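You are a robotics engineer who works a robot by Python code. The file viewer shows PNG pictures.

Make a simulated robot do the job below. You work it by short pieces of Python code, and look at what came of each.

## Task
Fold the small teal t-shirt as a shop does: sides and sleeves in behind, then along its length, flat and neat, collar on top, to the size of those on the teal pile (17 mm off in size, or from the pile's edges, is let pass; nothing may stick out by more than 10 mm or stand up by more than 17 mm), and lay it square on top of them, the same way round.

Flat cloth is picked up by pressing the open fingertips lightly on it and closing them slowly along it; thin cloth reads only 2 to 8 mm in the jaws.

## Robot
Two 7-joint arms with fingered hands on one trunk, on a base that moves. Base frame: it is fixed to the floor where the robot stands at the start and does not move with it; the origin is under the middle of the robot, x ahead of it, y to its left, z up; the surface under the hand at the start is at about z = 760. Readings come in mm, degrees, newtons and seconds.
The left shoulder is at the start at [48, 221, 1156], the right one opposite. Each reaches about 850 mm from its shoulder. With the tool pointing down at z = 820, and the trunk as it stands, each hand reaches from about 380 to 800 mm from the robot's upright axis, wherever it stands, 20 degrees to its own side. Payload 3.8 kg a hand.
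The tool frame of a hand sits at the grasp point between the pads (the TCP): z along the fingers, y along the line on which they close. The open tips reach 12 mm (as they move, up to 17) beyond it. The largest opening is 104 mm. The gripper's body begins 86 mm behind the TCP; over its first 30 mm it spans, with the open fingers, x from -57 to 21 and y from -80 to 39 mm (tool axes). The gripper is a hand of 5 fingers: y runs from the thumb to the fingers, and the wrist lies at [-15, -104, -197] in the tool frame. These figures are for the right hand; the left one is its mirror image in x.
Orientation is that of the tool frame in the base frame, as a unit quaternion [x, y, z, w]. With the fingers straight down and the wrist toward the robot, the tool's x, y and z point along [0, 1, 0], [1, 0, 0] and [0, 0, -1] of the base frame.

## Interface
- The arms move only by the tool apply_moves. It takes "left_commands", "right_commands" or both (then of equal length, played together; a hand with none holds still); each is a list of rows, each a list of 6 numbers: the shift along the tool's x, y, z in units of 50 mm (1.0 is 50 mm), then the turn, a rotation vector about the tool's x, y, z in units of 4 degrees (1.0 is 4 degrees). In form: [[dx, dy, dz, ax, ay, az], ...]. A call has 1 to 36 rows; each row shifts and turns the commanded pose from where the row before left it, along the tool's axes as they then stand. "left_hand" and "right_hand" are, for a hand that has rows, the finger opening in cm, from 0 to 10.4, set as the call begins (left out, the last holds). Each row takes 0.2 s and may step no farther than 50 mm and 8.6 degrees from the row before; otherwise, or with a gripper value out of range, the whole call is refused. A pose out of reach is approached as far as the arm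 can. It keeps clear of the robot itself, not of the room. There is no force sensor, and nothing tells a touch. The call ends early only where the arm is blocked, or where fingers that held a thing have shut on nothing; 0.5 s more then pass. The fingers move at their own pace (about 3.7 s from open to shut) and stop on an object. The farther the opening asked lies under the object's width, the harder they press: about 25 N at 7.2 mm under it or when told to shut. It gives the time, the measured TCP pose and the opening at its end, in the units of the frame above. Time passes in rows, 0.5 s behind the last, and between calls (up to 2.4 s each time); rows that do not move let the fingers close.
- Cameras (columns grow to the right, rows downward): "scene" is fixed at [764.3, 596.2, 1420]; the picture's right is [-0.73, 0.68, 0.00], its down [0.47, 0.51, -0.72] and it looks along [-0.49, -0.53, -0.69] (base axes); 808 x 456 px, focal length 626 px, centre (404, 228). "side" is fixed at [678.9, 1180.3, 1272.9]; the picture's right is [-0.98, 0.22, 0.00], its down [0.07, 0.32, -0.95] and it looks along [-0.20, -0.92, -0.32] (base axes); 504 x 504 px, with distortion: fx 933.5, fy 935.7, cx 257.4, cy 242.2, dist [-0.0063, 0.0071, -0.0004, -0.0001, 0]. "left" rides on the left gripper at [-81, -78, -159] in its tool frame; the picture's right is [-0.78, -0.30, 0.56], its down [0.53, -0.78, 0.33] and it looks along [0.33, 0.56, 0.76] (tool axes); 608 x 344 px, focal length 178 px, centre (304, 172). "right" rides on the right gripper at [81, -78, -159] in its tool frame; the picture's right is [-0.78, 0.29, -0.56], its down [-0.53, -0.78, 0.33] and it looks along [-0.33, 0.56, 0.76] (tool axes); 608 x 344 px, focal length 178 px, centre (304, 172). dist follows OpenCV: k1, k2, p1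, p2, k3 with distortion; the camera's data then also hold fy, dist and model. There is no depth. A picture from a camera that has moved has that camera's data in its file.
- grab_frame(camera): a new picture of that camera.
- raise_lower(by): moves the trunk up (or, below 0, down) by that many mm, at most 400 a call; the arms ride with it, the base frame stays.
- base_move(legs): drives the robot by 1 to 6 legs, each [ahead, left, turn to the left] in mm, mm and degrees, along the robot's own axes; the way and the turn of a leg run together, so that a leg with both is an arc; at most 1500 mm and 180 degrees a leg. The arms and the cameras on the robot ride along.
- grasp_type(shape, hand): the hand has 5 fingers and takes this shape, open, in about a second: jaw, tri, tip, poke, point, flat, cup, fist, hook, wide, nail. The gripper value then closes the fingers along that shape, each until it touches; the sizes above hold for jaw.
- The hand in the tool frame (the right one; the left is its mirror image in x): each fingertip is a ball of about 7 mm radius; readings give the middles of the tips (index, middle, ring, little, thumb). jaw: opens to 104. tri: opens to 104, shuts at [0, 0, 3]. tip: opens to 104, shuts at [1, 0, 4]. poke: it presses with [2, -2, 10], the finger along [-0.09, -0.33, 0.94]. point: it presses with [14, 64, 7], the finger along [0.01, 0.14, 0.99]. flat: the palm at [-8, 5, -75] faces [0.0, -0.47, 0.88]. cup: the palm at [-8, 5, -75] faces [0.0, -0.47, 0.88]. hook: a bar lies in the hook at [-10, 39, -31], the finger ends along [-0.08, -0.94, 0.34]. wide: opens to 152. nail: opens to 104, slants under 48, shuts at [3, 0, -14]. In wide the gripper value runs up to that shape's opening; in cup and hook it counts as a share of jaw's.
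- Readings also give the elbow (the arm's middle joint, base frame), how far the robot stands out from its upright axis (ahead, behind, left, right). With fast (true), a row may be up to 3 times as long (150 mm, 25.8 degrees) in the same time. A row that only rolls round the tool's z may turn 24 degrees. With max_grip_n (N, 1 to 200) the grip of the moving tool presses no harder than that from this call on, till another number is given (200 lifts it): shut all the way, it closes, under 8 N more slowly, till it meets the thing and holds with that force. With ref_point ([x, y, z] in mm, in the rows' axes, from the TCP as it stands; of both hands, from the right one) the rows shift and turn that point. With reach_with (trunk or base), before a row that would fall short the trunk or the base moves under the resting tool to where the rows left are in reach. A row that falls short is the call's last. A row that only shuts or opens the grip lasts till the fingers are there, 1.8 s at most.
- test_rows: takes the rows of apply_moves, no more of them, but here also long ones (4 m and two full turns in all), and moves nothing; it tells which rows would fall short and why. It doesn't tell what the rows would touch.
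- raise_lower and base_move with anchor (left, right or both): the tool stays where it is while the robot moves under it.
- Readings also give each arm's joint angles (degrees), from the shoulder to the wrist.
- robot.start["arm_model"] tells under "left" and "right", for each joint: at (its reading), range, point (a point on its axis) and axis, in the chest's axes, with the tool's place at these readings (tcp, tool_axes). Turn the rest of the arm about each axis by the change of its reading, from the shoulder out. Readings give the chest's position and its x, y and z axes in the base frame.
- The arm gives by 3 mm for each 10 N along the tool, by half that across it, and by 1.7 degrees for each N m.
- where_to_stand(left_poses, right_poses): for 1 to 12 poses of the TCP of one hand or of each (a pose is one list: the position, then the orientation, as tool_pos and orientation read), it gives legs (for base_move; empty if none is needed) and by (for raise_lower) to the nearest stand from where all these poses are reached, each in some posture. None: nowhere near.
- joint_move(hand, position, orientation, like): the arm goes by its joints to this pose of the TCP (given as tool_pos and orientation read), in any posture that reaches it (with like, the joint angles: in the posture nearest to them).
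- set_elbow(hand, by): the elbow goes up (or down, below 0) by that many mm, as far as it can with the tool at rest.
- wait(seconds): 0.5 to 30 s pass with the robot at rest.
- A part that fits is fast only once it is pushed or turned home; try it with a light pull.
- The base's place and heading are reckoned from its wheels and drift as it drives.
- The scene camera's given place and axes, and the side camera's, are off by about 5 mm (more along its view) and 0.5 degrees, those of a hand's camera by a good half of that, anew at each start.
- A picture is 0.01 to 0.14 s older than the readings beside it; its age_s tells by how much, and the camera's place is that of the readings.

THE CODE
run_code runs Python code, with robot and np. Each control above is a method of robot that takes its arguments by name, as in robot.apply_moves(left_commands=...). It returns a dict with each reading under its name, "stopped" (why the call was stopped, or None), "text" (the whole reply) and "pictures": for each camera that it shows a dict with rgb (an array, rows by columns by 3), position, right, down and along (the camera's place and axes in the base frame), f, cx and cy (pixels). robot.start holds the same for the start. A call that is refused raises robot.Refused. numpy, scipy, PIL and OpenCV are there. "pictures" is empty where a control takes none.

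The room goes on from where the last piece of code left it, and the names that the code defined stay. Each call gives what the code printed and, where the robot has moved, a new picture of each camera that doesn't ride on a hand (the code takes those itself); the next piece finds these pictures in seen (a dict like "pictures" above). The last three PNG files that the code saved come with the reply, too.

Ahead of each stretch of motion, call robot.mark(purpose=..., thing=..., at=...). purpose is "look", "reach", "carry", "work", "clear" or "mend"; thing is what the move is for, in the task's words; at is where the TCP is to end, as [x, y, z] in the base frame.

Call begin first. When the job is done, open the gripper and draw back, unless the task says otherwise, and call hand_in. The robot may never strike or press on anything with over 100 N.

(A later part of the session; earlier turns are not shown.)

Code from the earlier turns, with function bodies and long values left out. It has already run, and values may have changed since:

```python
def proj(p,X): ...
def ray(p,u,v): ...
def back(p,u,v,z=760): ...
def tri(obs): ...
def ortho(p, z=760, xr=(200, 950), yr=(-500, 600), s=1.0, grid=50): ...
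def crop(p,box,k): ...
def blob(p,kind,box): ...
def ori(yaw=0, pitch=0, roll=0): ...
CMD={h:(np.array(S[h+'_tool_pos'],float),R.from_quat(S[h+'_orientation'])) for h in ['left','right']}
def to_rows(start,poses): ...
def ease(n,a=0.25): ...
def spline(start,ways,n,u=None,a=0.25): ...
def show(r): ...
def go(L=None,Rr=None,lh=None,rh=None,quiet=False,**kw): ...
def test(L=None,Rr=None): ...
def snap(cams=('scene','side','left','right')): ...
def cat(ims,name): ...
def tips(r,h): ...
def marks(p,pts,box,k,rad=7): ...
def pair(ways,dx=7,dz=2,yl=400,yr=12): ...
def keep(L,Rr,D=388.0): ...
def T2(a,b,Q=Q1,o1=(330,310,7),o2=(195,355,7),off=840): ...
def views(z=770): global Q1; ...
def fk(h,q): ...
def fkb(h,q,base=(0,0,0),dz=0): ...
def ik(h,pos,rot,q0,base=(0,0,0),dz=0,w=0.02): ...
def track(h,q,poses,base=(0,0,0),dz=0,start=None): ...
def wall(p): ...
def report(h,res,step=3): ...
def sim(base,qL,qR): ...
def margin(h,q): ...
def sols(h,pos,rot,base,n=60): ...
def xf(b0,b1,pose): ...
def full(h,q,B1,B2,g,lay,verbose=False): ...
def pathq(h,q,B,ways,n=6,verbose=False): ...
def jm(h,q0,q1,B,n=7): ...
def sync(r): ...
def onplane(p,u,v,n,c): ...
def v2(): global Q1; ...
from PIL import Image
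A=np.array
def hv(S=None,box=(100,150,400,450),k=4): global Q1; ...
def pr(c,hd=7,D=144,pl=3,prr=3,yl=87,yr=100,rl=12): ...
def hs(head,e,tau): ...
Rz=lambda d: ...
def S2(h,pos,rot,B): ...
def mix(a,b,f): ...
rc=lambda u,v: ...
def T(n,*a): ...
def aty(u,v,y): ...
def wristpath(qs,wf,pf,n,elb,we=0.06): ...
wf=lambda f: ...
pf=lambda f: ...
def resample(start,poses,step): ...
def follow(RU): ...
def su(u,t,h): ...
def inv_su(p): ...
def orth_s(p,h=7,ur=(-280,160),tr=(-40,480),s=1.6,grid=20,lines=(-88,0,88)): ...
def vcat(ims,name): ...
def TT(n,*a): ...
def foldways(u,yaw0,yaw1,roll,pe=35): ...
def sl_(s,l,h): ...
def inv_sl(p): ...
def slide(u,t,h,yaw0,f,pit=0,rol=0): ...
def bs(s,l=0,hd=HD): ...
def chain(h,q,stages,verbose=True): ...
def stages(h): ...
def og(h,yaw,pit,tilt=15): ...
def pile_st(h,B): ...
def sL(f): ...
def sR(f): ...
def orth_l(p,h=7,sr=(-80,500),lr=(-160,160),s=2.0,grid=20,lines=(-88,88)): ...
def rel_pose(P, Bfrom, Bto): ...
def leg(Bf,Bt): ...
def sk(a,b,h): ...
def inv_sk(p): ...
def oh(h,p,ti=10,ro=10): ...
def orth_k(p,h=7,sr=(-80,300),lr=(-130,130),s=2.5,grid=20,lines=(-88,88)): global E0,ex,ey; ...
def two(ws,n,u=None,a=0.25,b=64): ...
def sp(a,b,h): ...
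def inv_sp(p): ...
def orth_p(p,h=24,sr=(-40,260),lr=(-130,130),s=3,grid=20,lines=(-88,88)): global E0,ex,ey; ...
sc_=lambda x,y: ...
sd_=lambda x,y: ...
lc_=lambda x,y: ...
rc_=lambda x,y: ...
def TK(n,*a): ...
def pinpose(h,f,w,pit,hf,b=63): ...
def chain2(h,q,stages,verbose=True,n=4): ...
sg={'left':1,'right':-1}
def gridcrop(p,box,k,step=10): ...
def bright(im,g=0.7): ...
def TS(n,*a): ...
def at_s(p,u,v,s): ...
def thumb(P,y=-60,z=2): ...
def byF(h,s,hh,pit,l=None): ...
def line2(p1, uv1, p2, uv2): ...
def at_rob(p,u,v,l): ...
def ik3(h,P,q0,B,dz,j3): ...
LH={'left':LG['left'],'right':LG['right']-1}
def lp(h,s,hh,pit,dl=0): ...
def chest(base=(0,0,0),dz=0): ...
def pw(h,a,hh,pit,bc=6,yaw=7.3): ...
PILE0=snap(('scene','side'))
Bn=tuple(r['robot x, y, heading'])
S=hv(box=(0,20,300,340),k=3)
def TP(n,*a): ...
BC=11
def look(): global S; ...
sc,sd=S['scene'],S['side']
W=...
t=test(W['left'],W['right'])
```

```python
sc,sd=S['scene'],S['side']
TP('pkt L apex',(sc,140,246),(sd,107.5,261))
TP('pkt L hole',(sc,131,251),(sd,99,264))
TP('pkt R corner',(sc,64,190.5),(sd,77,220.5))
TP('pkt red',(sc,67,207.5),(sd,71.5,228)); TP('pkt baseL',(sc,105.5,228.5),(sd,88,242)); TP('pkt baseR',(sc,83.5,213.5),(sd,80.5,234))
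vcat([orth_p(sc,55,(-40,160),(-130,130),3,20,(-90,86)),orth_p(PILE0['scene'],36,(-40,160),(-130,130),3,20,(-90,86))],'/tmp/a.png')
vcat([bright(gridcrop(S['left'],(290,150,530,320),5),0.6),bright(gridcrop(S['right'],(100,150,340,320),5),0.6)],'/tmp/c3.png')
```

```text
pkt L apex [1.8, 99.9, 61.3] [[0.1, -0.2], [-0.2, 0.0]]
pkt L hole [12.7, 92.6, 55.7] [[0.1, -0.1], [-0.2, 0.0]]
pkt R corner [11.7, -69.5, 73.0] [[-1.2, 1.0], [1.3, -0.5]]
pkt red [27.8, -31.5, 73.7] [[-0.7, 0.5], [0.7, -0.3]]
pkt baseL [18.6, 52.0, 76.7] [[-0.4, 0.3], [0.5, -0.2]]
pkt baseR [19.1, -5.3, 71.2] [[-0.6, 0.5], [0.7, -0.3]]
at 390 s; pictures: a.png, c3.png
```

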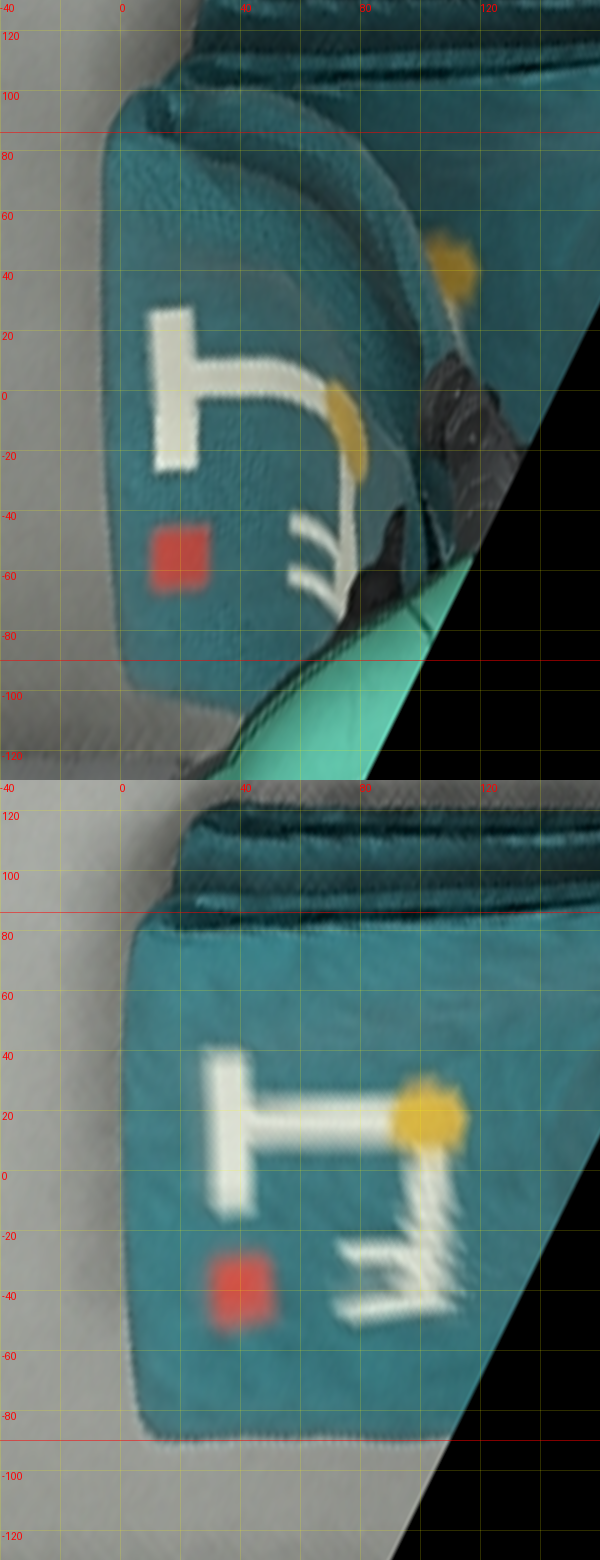

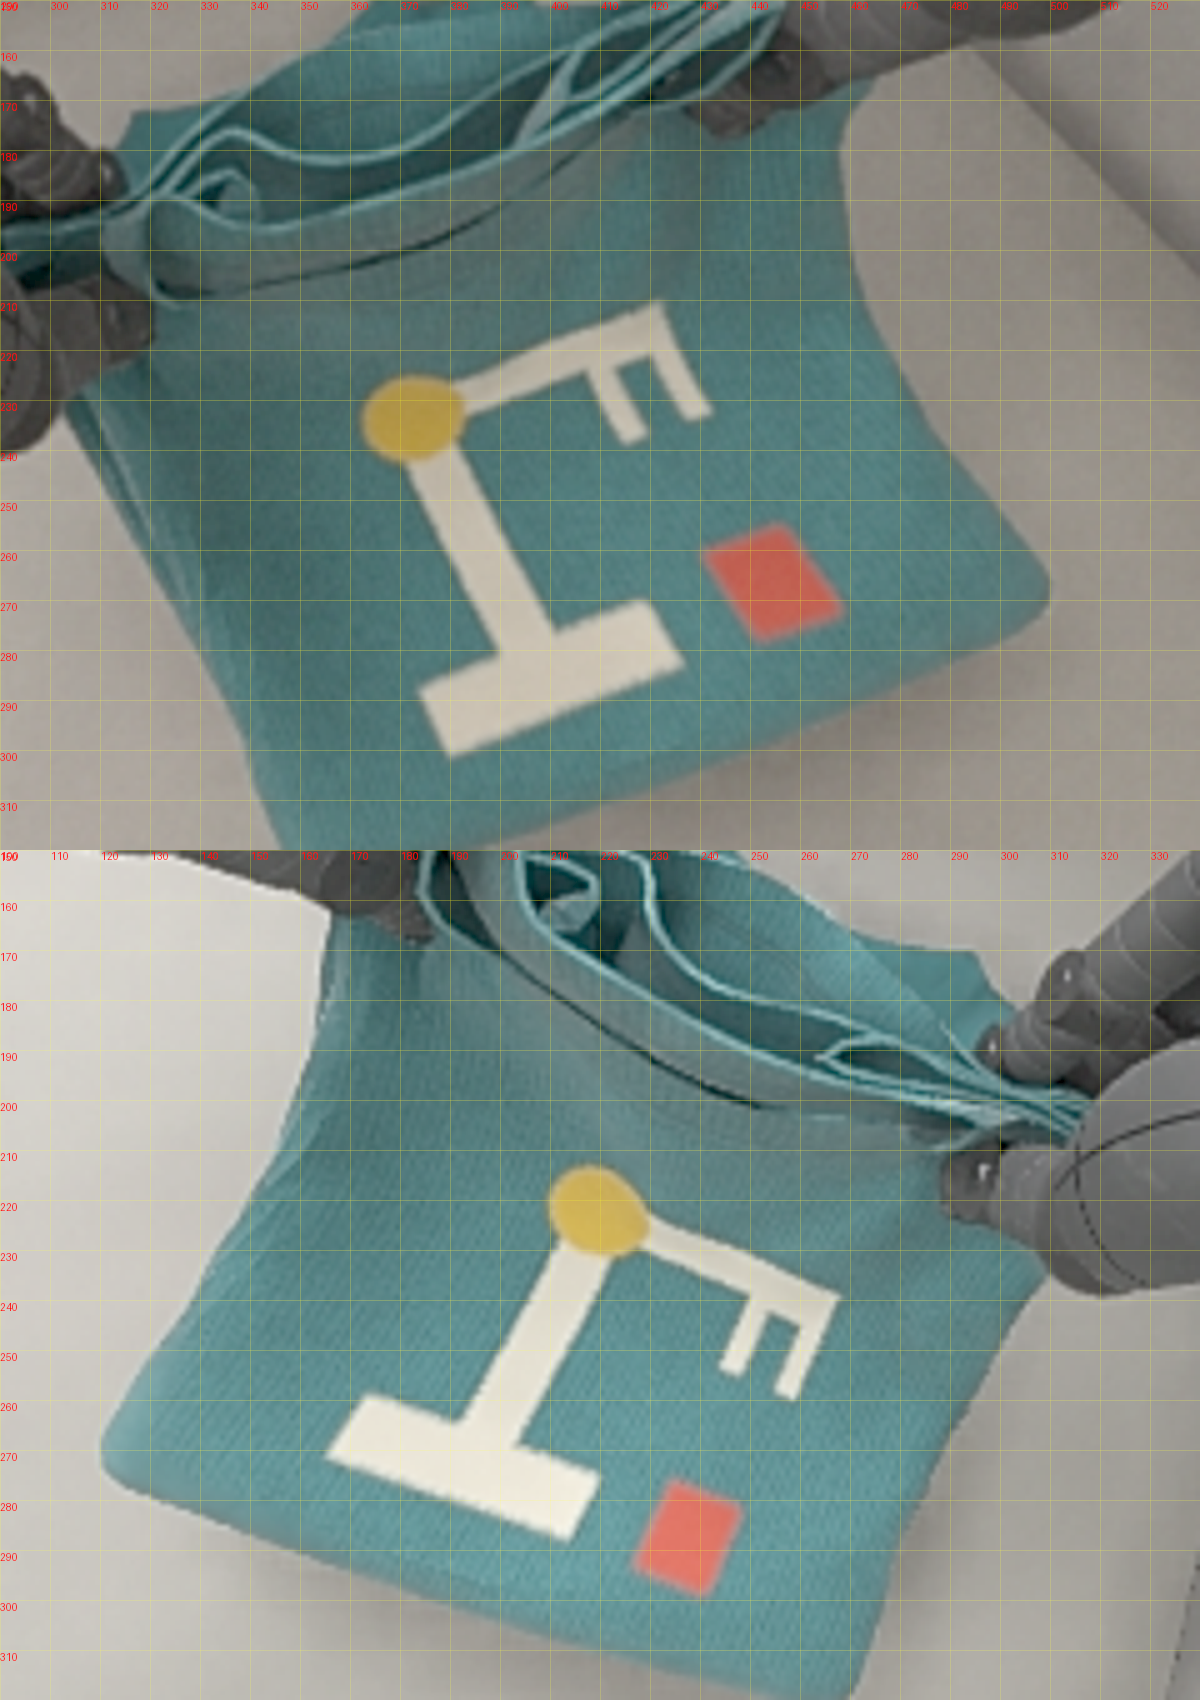

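```python
L_,R_=S['left'],S['right']
print(inv_sp(L_['position']),inv_sp(R_['position']))
ims=[orth_p(L_,56,(-40,240),(-130,130),2.5,20,(-85,91)),orth_p(R_,56,(-40,240),(-130,130),2.5,20,(-85,91))]
cat([bright(i,0.7) for i in ims],'/tmp/a.png')
ims=[orth_p(L_,32,(-40,240),(-130,130),2.5,20,(-85,91)),orth_p(R_,32,(-40,240),(-130,130),2.5,20,(-85,91))]
cat([bright(i,0.7) for i in ims],'/tmp/b.png')
TP('red',(L_,444.5,266.5),(R_,237.5,287.5)); TP('baseL',(L_,380,302),(R_,165,271)); TP('baseR',(L_,427,283),(R_,214,288.5)); TP('yellow',(L_,373,234),(R_,219.5,222))
```

```text
[65.8, 44.4, 331.9] [63.6, -20.1, 332.0]
red [21.6, -29.1, 71.7] [[-1.2, -1.9], [-1.0, 1.9]]
baseL [12.7, 52.5, 70.9] [[-1.0, -2.9], [-2.1, 2.5]]
baseR [12.2, -4.5, 65.8] [[-1.1, -2.0], [-1.1, 1.9]]
yellow [79.6, 24.6, 82.3] [[-0.8, -1.9], [-1.2, 1.7]]
at 390 s; pictures: a.png, b.png
```

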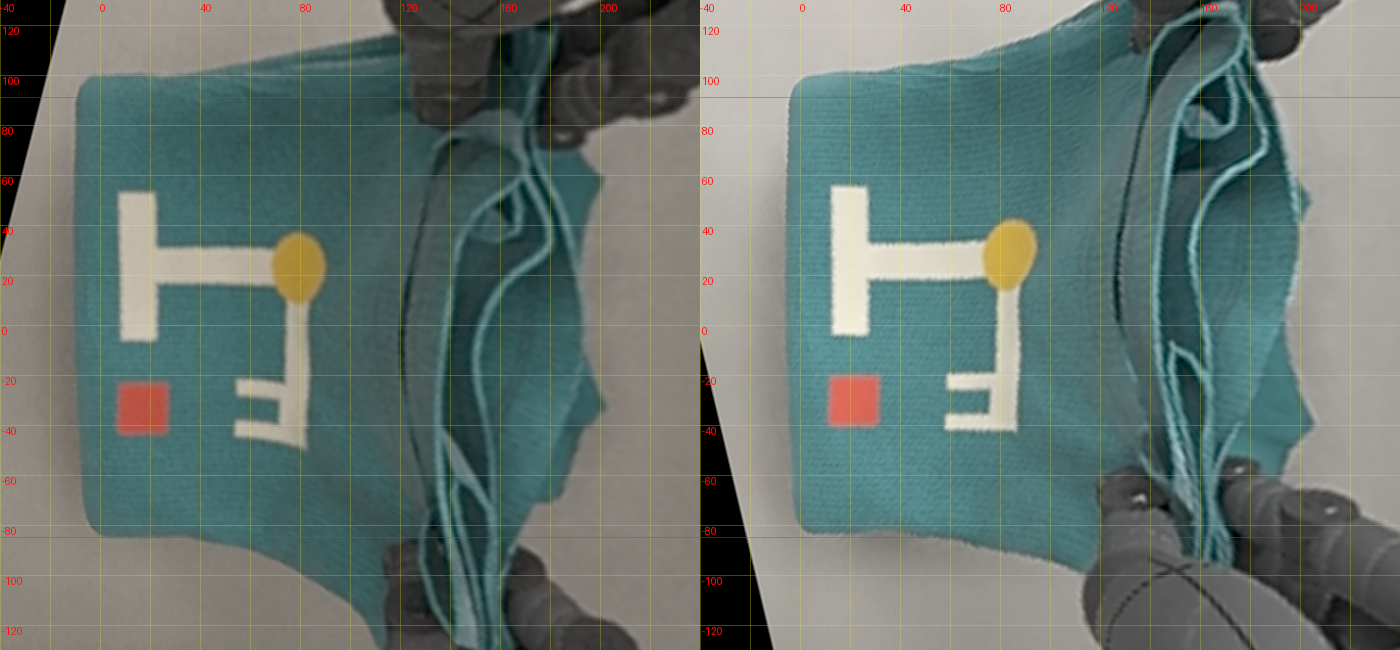

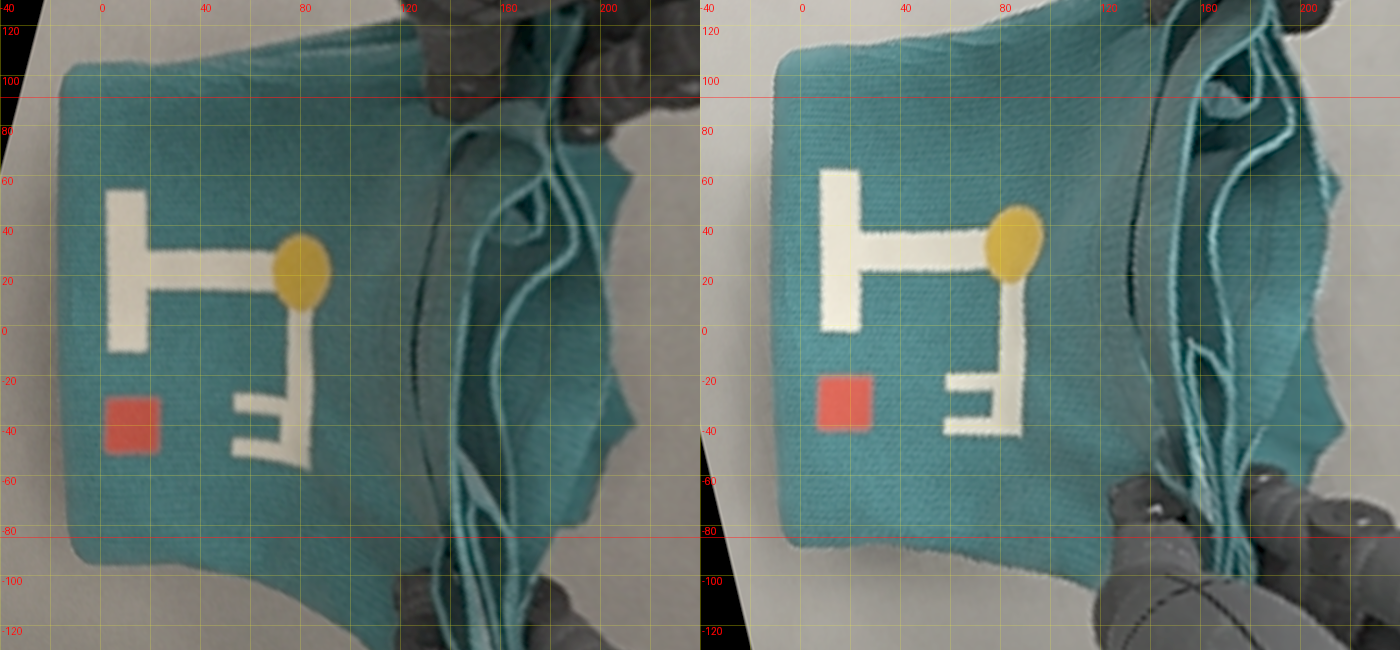

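```python
W={h:spline(CMD[h],[pw(h,*w,10.5,7.8) for w in [(146,120,-10),(160,88,-13),(166,63,-15)]],11,a=0.35) for h in LH}
t=test(W['left'],W['right'])
if 'every row is in reach' in t['text']:
    robot.mark(purpose='carry',thing='small teal t-shirt',at=[float(x) for x in W['left'][-1][0]])
    r=go(W['left'],W['right'])
    if r['stopped']: sync(r)
    print('elbow wall',wall(r['right_elbow']),[inv_sp(r[h+'_tool_pos']) for h in LH])
def look():
    global S,L_,R_,sc,sd
    S=snap(); L_,R_,sc,sd=S['left'],S['right'],S['scene'],S['side']
    cat([bright(gridcrop(sc,(0,170,160,370),5)),bright(gridcrop(sd,(0,170,130,330),6))],'/tmp/b.png')
    cat([bright(orth_p(p,56,(-40,260),(-130,140),2.6,20,(-83,97)),0.7) for p in (L_,R_)],'/tmp/a.png')
    Image.fromarray(np.vstack([L_['rgb'],R_['rgb']])).resize((1216,1376),Image.LANCZOS).save('/tmp/hands2.png')
look()
```

```text
every row is in reach
left fingertips at the last pose, as now bent (base frame): [[794.0, -86.0, 818.0], [790.0, -67.0, 812.0], [780.0, -50.0, 815.0], [780.0, -33.0, 822.0], [777.0, -81.0, 822.0]]
right fingertips at the last pose, as now bent (base frame): [[805.0, -199.0, 818.0], [807.0, -219.0, 812.0], [805.0, -234.0, 813.0], [811.0, -252.0, 821.0], [791.0, -209.0, 821.0]]
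left [785.4 -76.7 823.2] err [0.4 0.4 1.2] rot [-0.1 -0.4 -0.1] w 0.0 j [77.5, 3.5, -49.5, 55.9, 36.0, -79.0, 60.4] elb [482.0, 202.0, 973.3]
right [ 803.2 -207.6  822.6] err [0.3 0.3 0.6] rot [ 0.  -0.2  0.2] w 0.0 j [86.1, 5.1, -21.5, 24.1, 39.9, -76.2, -6.3] elb [431.9, -248.2, 1023.0]
t 392.7 stopped None chest [142.1, 31.8, 1088.4] base [108.0, 33.5, -8.2]
elbow wall 153.5315 [[166.7, 76.8, 64.2], [166.1, -55.3, 63.6]]
at 393 s; pictures: scene, side, b.png, a.png, hands2.png
```

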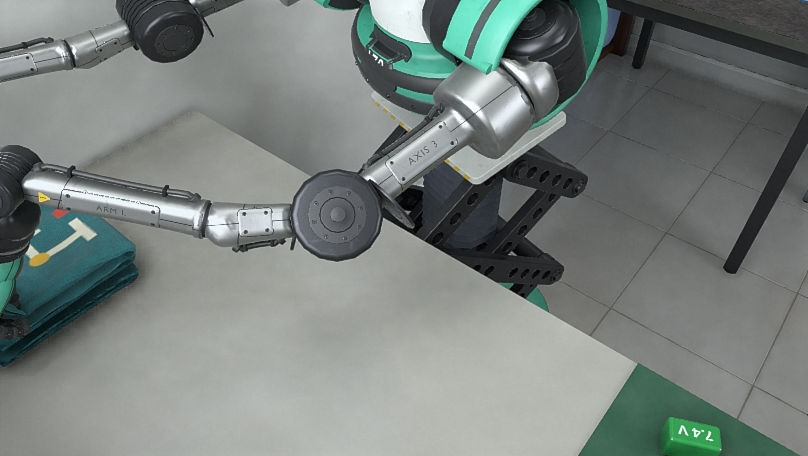

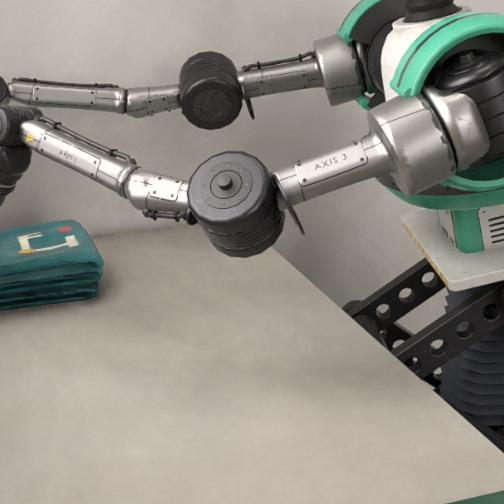

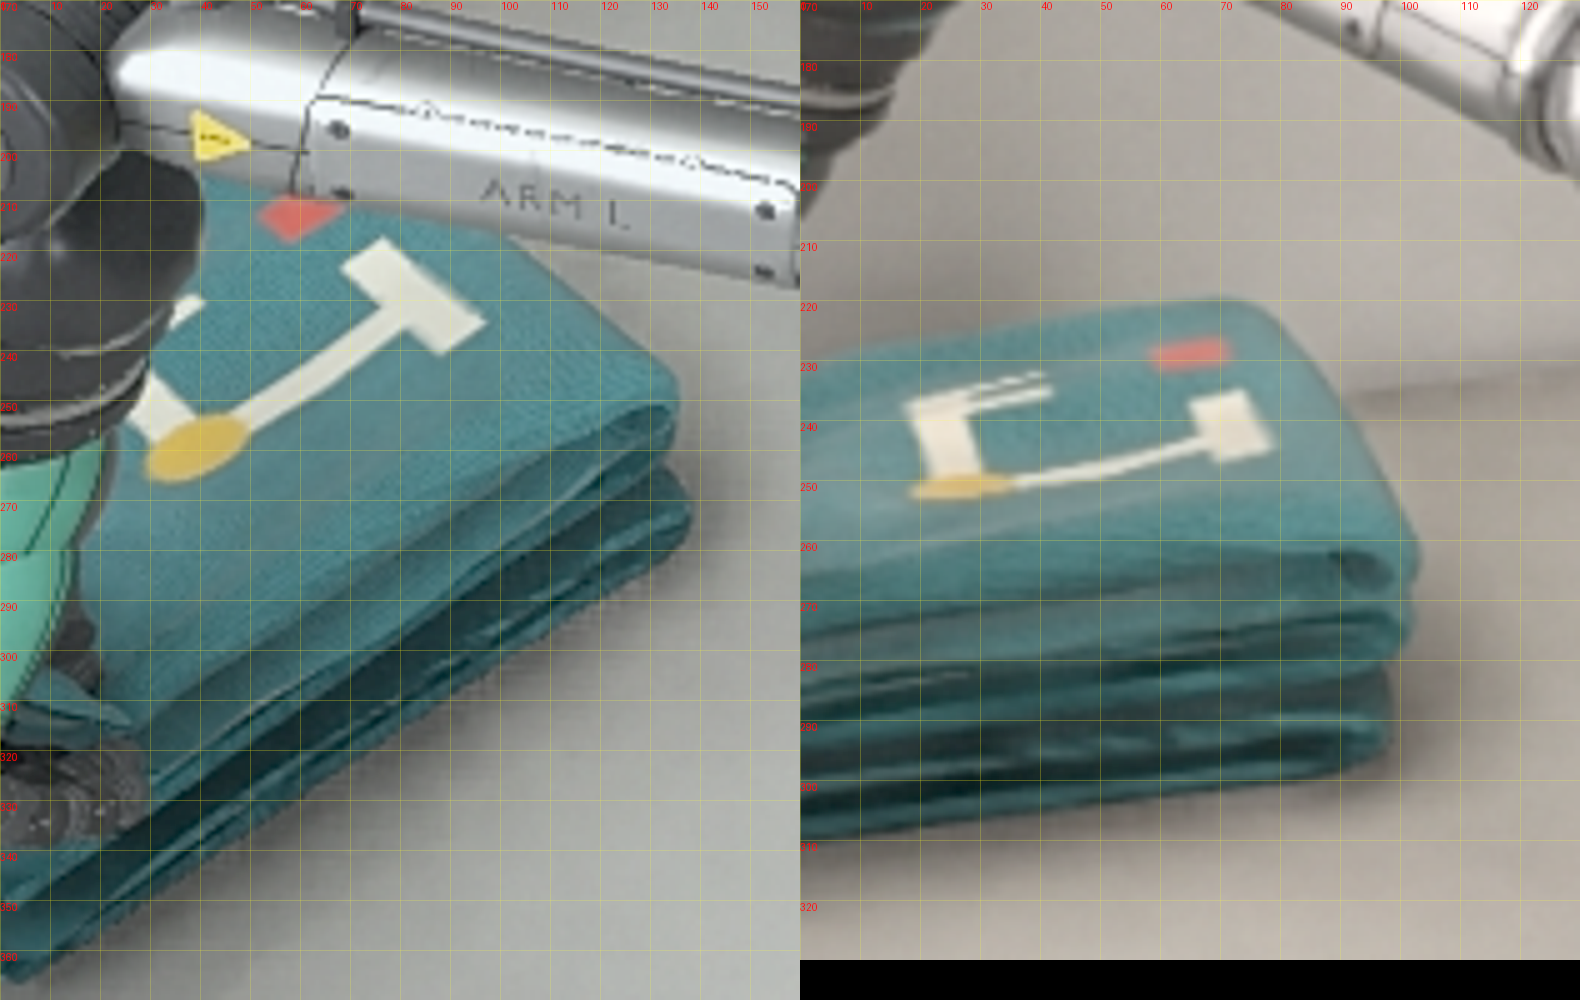

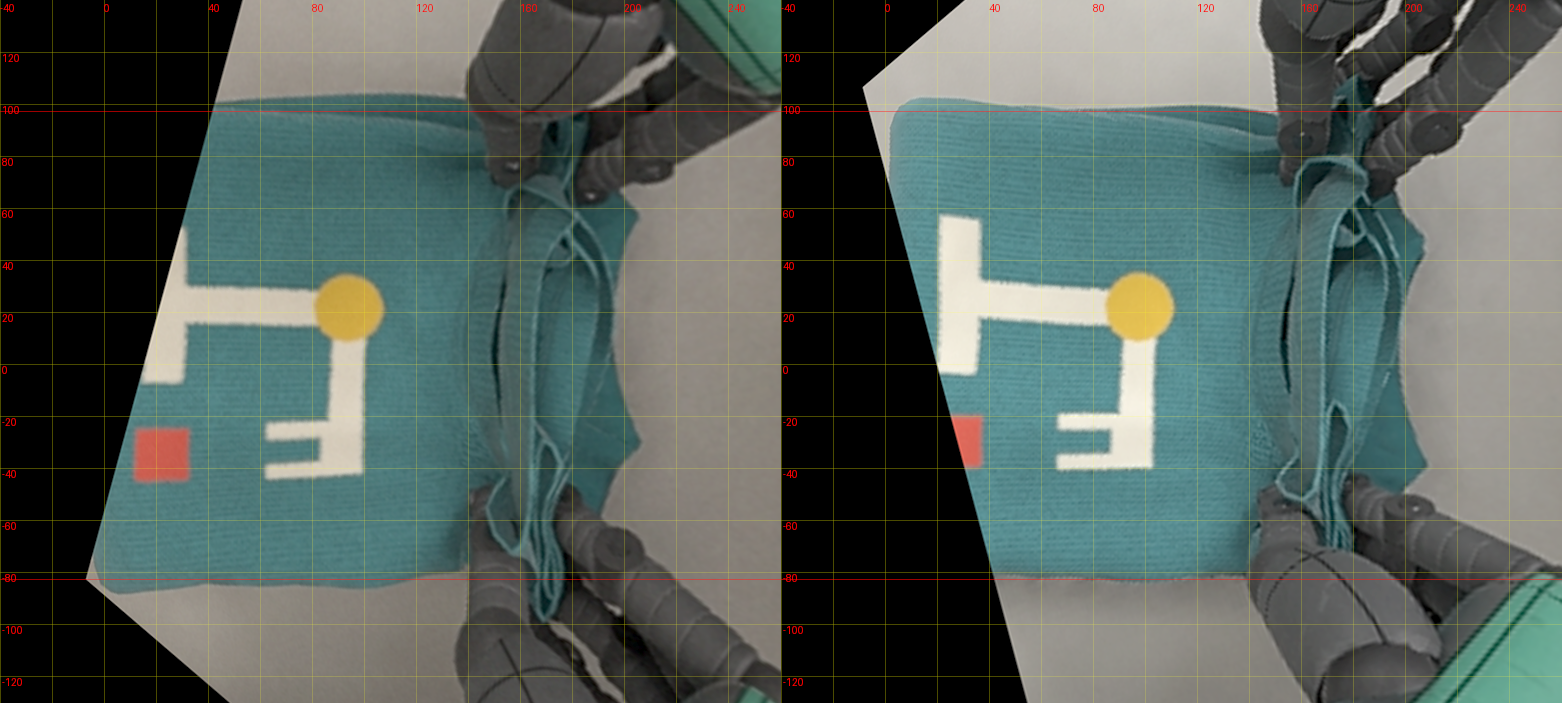

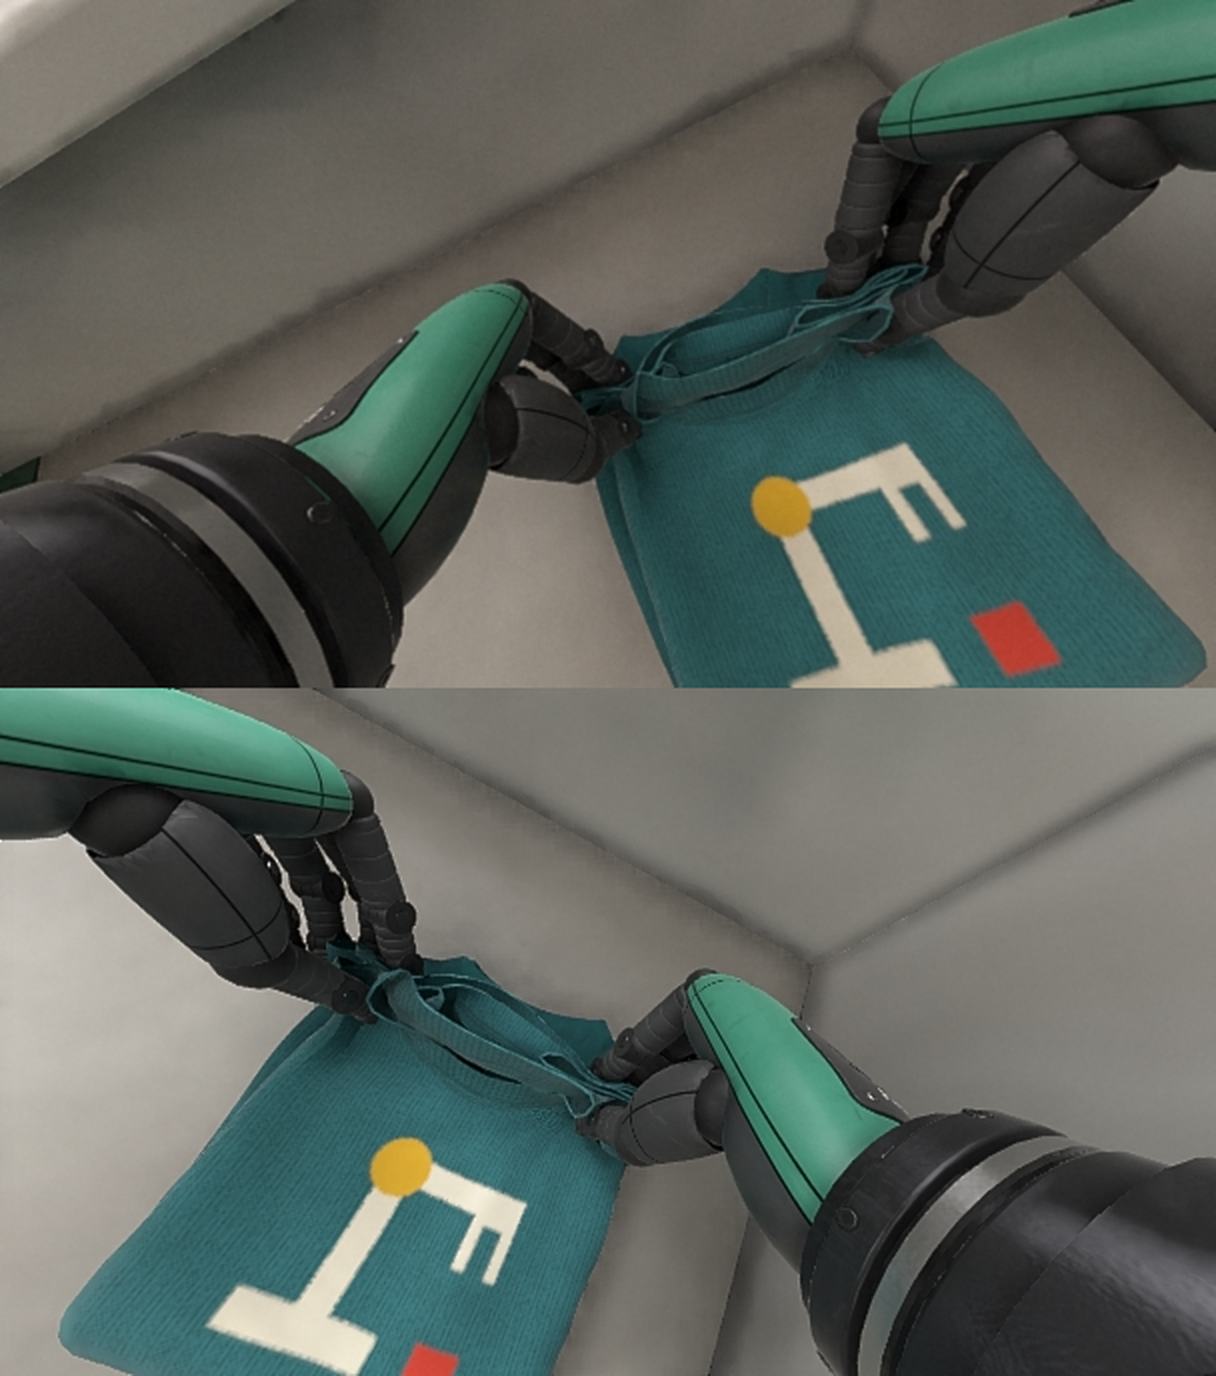

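```python
TP('pkt L apex',(sc,136,248),(sd,103,262)); TP('top L apex',(sc,134.5,257),(sd,102,275))
print('far corner',inv_sp(back(L_,425,24,759)),inv_sp(back(R_,406,139,759)),inv_sp(back(L_,150,160,759)))
W={h:[pw(h,166,63,-15,10.5,7.8)]+spline(CMD[h],[pw(h,184,65,-9,10.5,7.8),pw(h,203,66,-2,10.5,7.8)],12,a=0.1) for h in LH}
t=test(W['left'],W['right'])
if 'every row is in reach' in t['text']:
    robot.mark(purpose='clear',thing='small teal t-shirt',at=[float(x) for x in W['left'][-1][0]])
    r=go(W['left'],W['right'],lh=7.0,rh=7.0)
    if r['stopped']: sync(r)
    print([inv_sp(x) for x in tips(r,'left')],[inv_sp(x) for x in tips(r,'right')])
    look()
```

```text
pkt L apex [7.3, 97.6, 59.9] [[-0.1, 0.1], [0.2, -0.1]]
top L apex [8.3, 84.2, 35.3] [[0.4, -0.4], [-0.5, 0.1]]
far corner [363.8, -200.8, 0.0] [368.0, -203.1, 0.0] [385.7, 346.3, 0.0]
every row is in reach
left fingertips at the last pose, as now bent (base frame): [[831.0, -81.0, 822.0], [828.0, -62.0, 817.0], [818.0, -45.0, 817.0], [817.0, -28.0, 825.0], [814.0, -76.0, 823.0]]
right fingertips at the last pose, as now bent (base frame): [[842.0, -194.0, 821.0], [847.0, -213.0, 816.0], [843.0, -228.0, 816.0], [848.0, -247.0, 824.0], [827.0, -203.0, 821.0]]
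left [821.5 -71.4 824.9] err [-0.1  0.6 -0.1] rot [ 0.  -0.1  0. ] w 71.1 j [76.5, 5.2, -52.8, 58.4, 27.0, -70.6, 63.1] elb [479.9, 210.0, 966.0]
right [ 839.9 -202.7  824.4] err [ 0.4  0.  -0.6] rot [ 0.  -0.1 -0.1] w 69.7 j [80.6, 6.2, -19.0, 32.0, 41.2, -65.9, -8.7] elb [423.8, -254.1, 996.0]
t 396.5 stopped None chest [142.5, 32.0, 1088.1] base [108.0, 33.5, -8.2]
[[245.1, 70.4, 62.7], [245.0, 86.0, 57.6], [244.9, 102.9, 56.8], [247.0, 120.9, 65.6], [159.9, 76.5, 63.7]] [[244.9, -49.4, 63.4], [245.9, -65.6, 57.1], [245.5, -83.5, 56.5], [246.7, -99.3, 65.3], [159.3, -55.1, 63.9]]
at 396 s; pictures: scene, side, b.png, a.png, hands2.png
```

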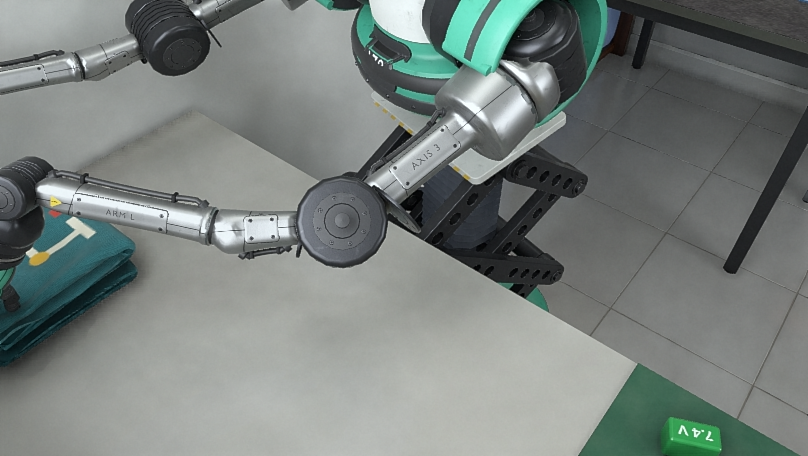

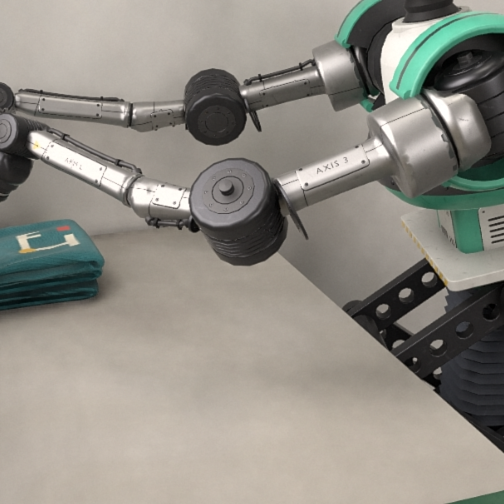

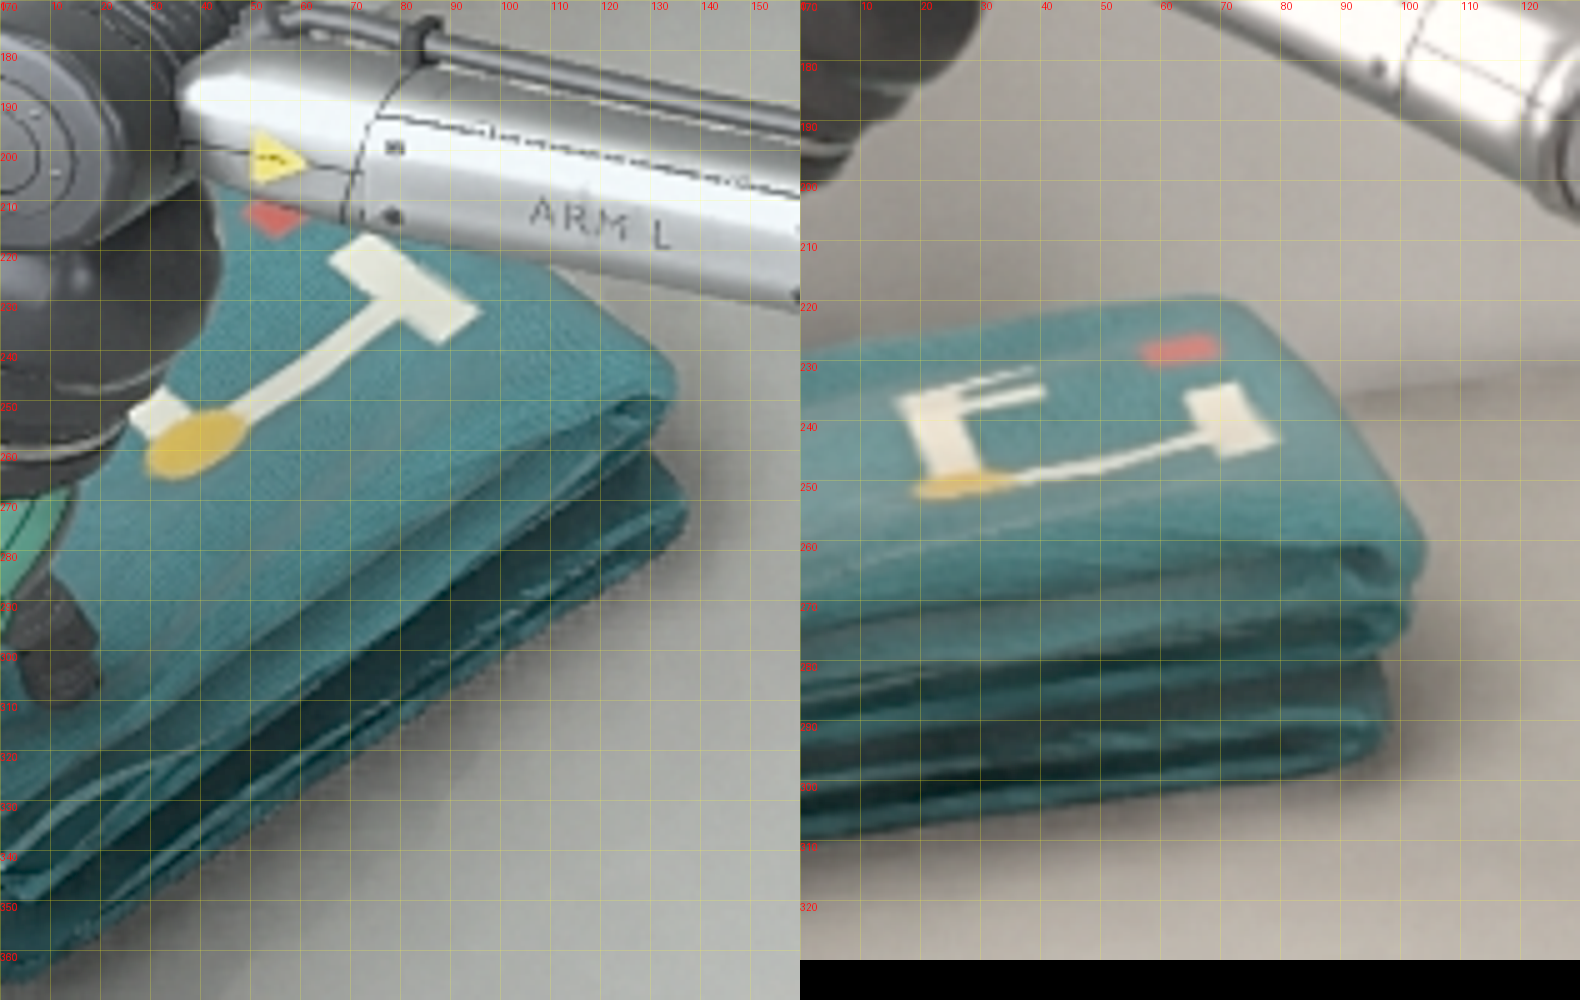

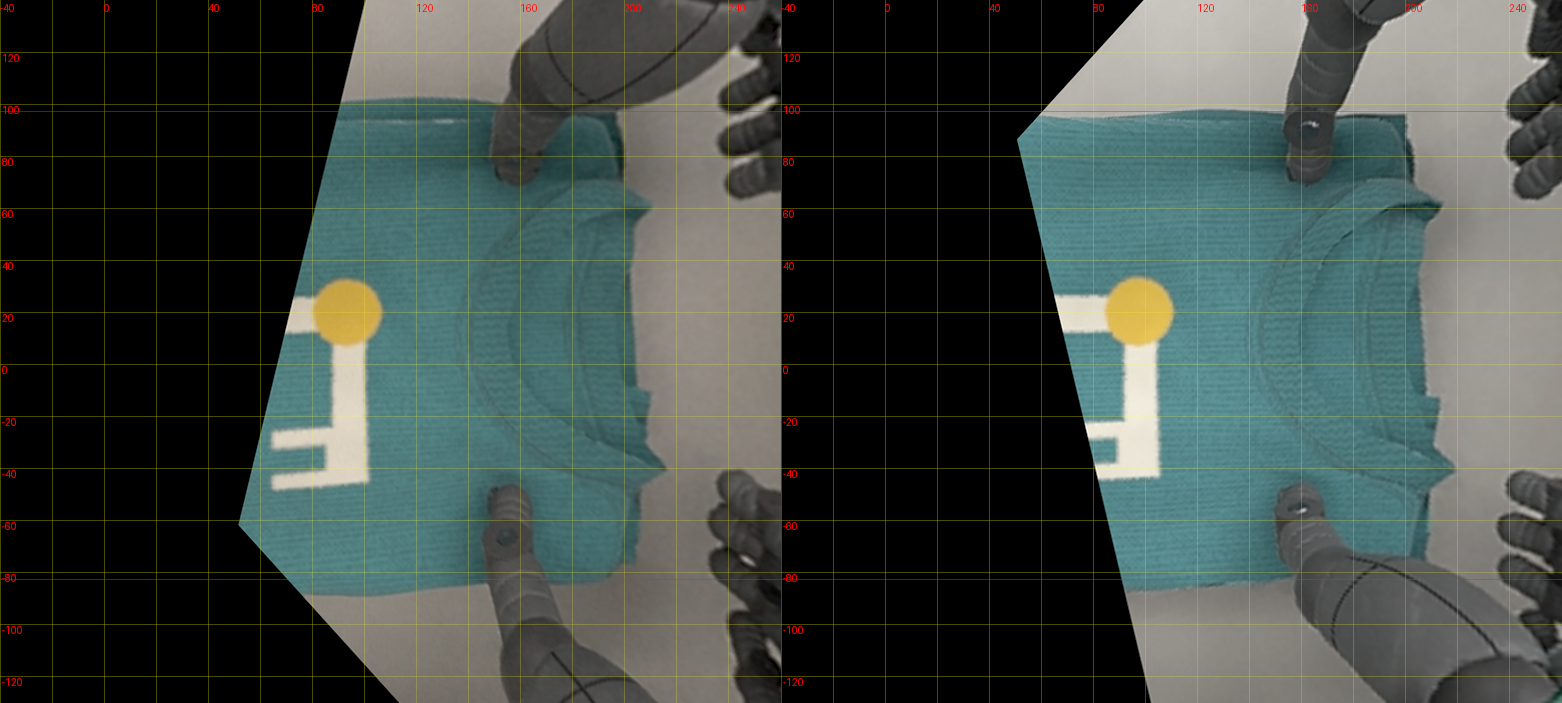

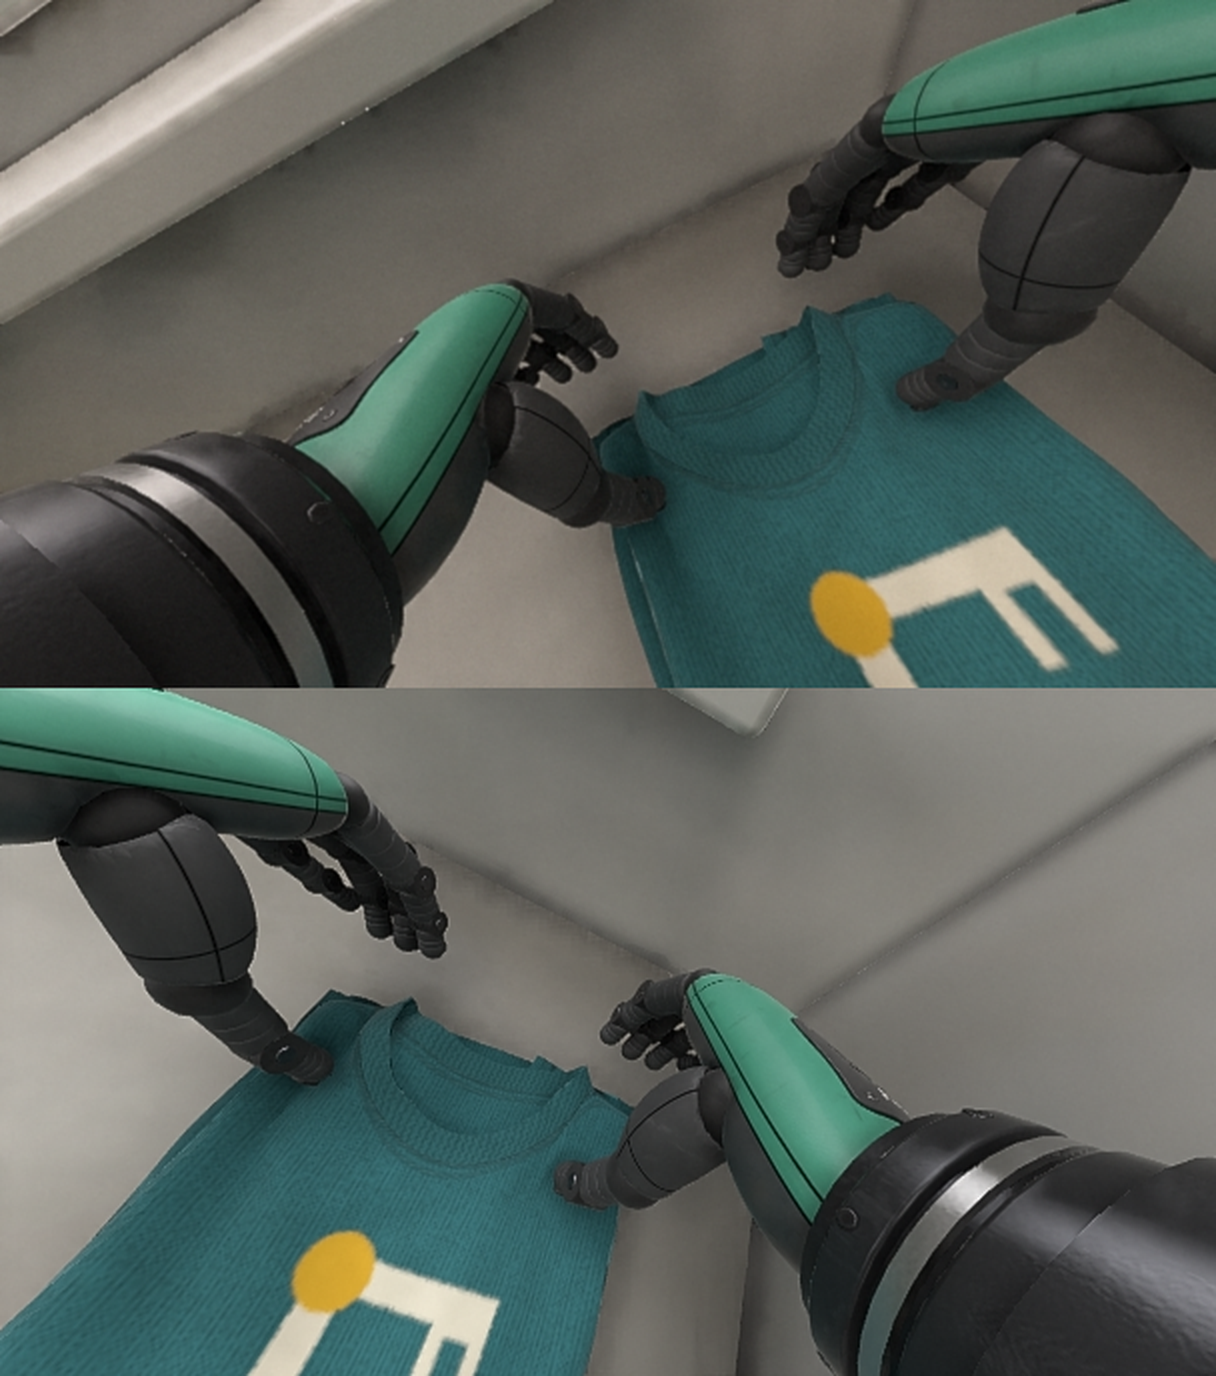

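```python
REL=S
W={}
for h in LH:
    ways=[pw(h,200,95,2,10.5,7.8),pw(h,160,150,4,18+(sg[h]>0)*15,7.8),pw(h,115,175,2,24+(sg[h]>0)*35,7.8)]
    W[h]=spline(CMD[h],ways,12)
    chain2(h,A(r[h+'_joint angles']),[('back',Bn,-70,ways)])
t=test(W['left'],W['right'])
if 'every row is in reach' in t['text']:
    robot.mark(purpose='clear',thing='small teal t-shirt',at=[float(x) for x in W['left'][-1][0]])
    r=go(W['left'],W['right'])
    if r['stopped']: sync(r)
    look()
```

```text
back     [ 74  19 -49  98  28 -94  71] m 20 e 0.0 wall 603 elb [481 277 960] wr [ 609   17 1116]
  back     [ 65  17 -16  82  42 -89  10] m 26 e 0.0 wall 99 elb [ 379 -308  930] wr [ 650 -285 1116]
every row is in reach
left fingertips at the last pose, as now bent (base frame): [[770.0, -37.0, 933.0], [768.0, -21.0, 928.0], [766.0, -4.0, 928.0], [765.0, 14.0, 936.0], [685.0, -43.0, 929.0]]
right fingertips at the last pose, as now bent (base frame): [[791.0, -190.0, 934.0], [795.0, -205.0, 928.0], [797.0, -223.0, 927.0], [800.0, -239.0, 936.0], [708.0, -207.0, 929.0]]
left [727.6 -35.4 933.8] err [-0.1  0.8 -0.2] rot [-0.1 -0.2 -0. ] w 71.1 j [75.1, 19.0, -50.4, 96.6, 29.2, -93.3, 71.9] elb [480.3, 281.0, 963.9]
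right [ 750.9 -201.4  933.5] err [ 0.4  0.2 -0.5] rot [-0.1  0.  -0.1] w 69.7 j [65.4, 17.0, -15.3, 81.3, 42.1, -88.6, 9.0] elb [377.0, -303.1, 931.1]
t 399.4 stopped None chest [142.7, 31.9, 1087.9] base [108.0, 33.5, -8.2]
at 399 s; pictures: scene, side, b.png, a.png, hands2.png
```

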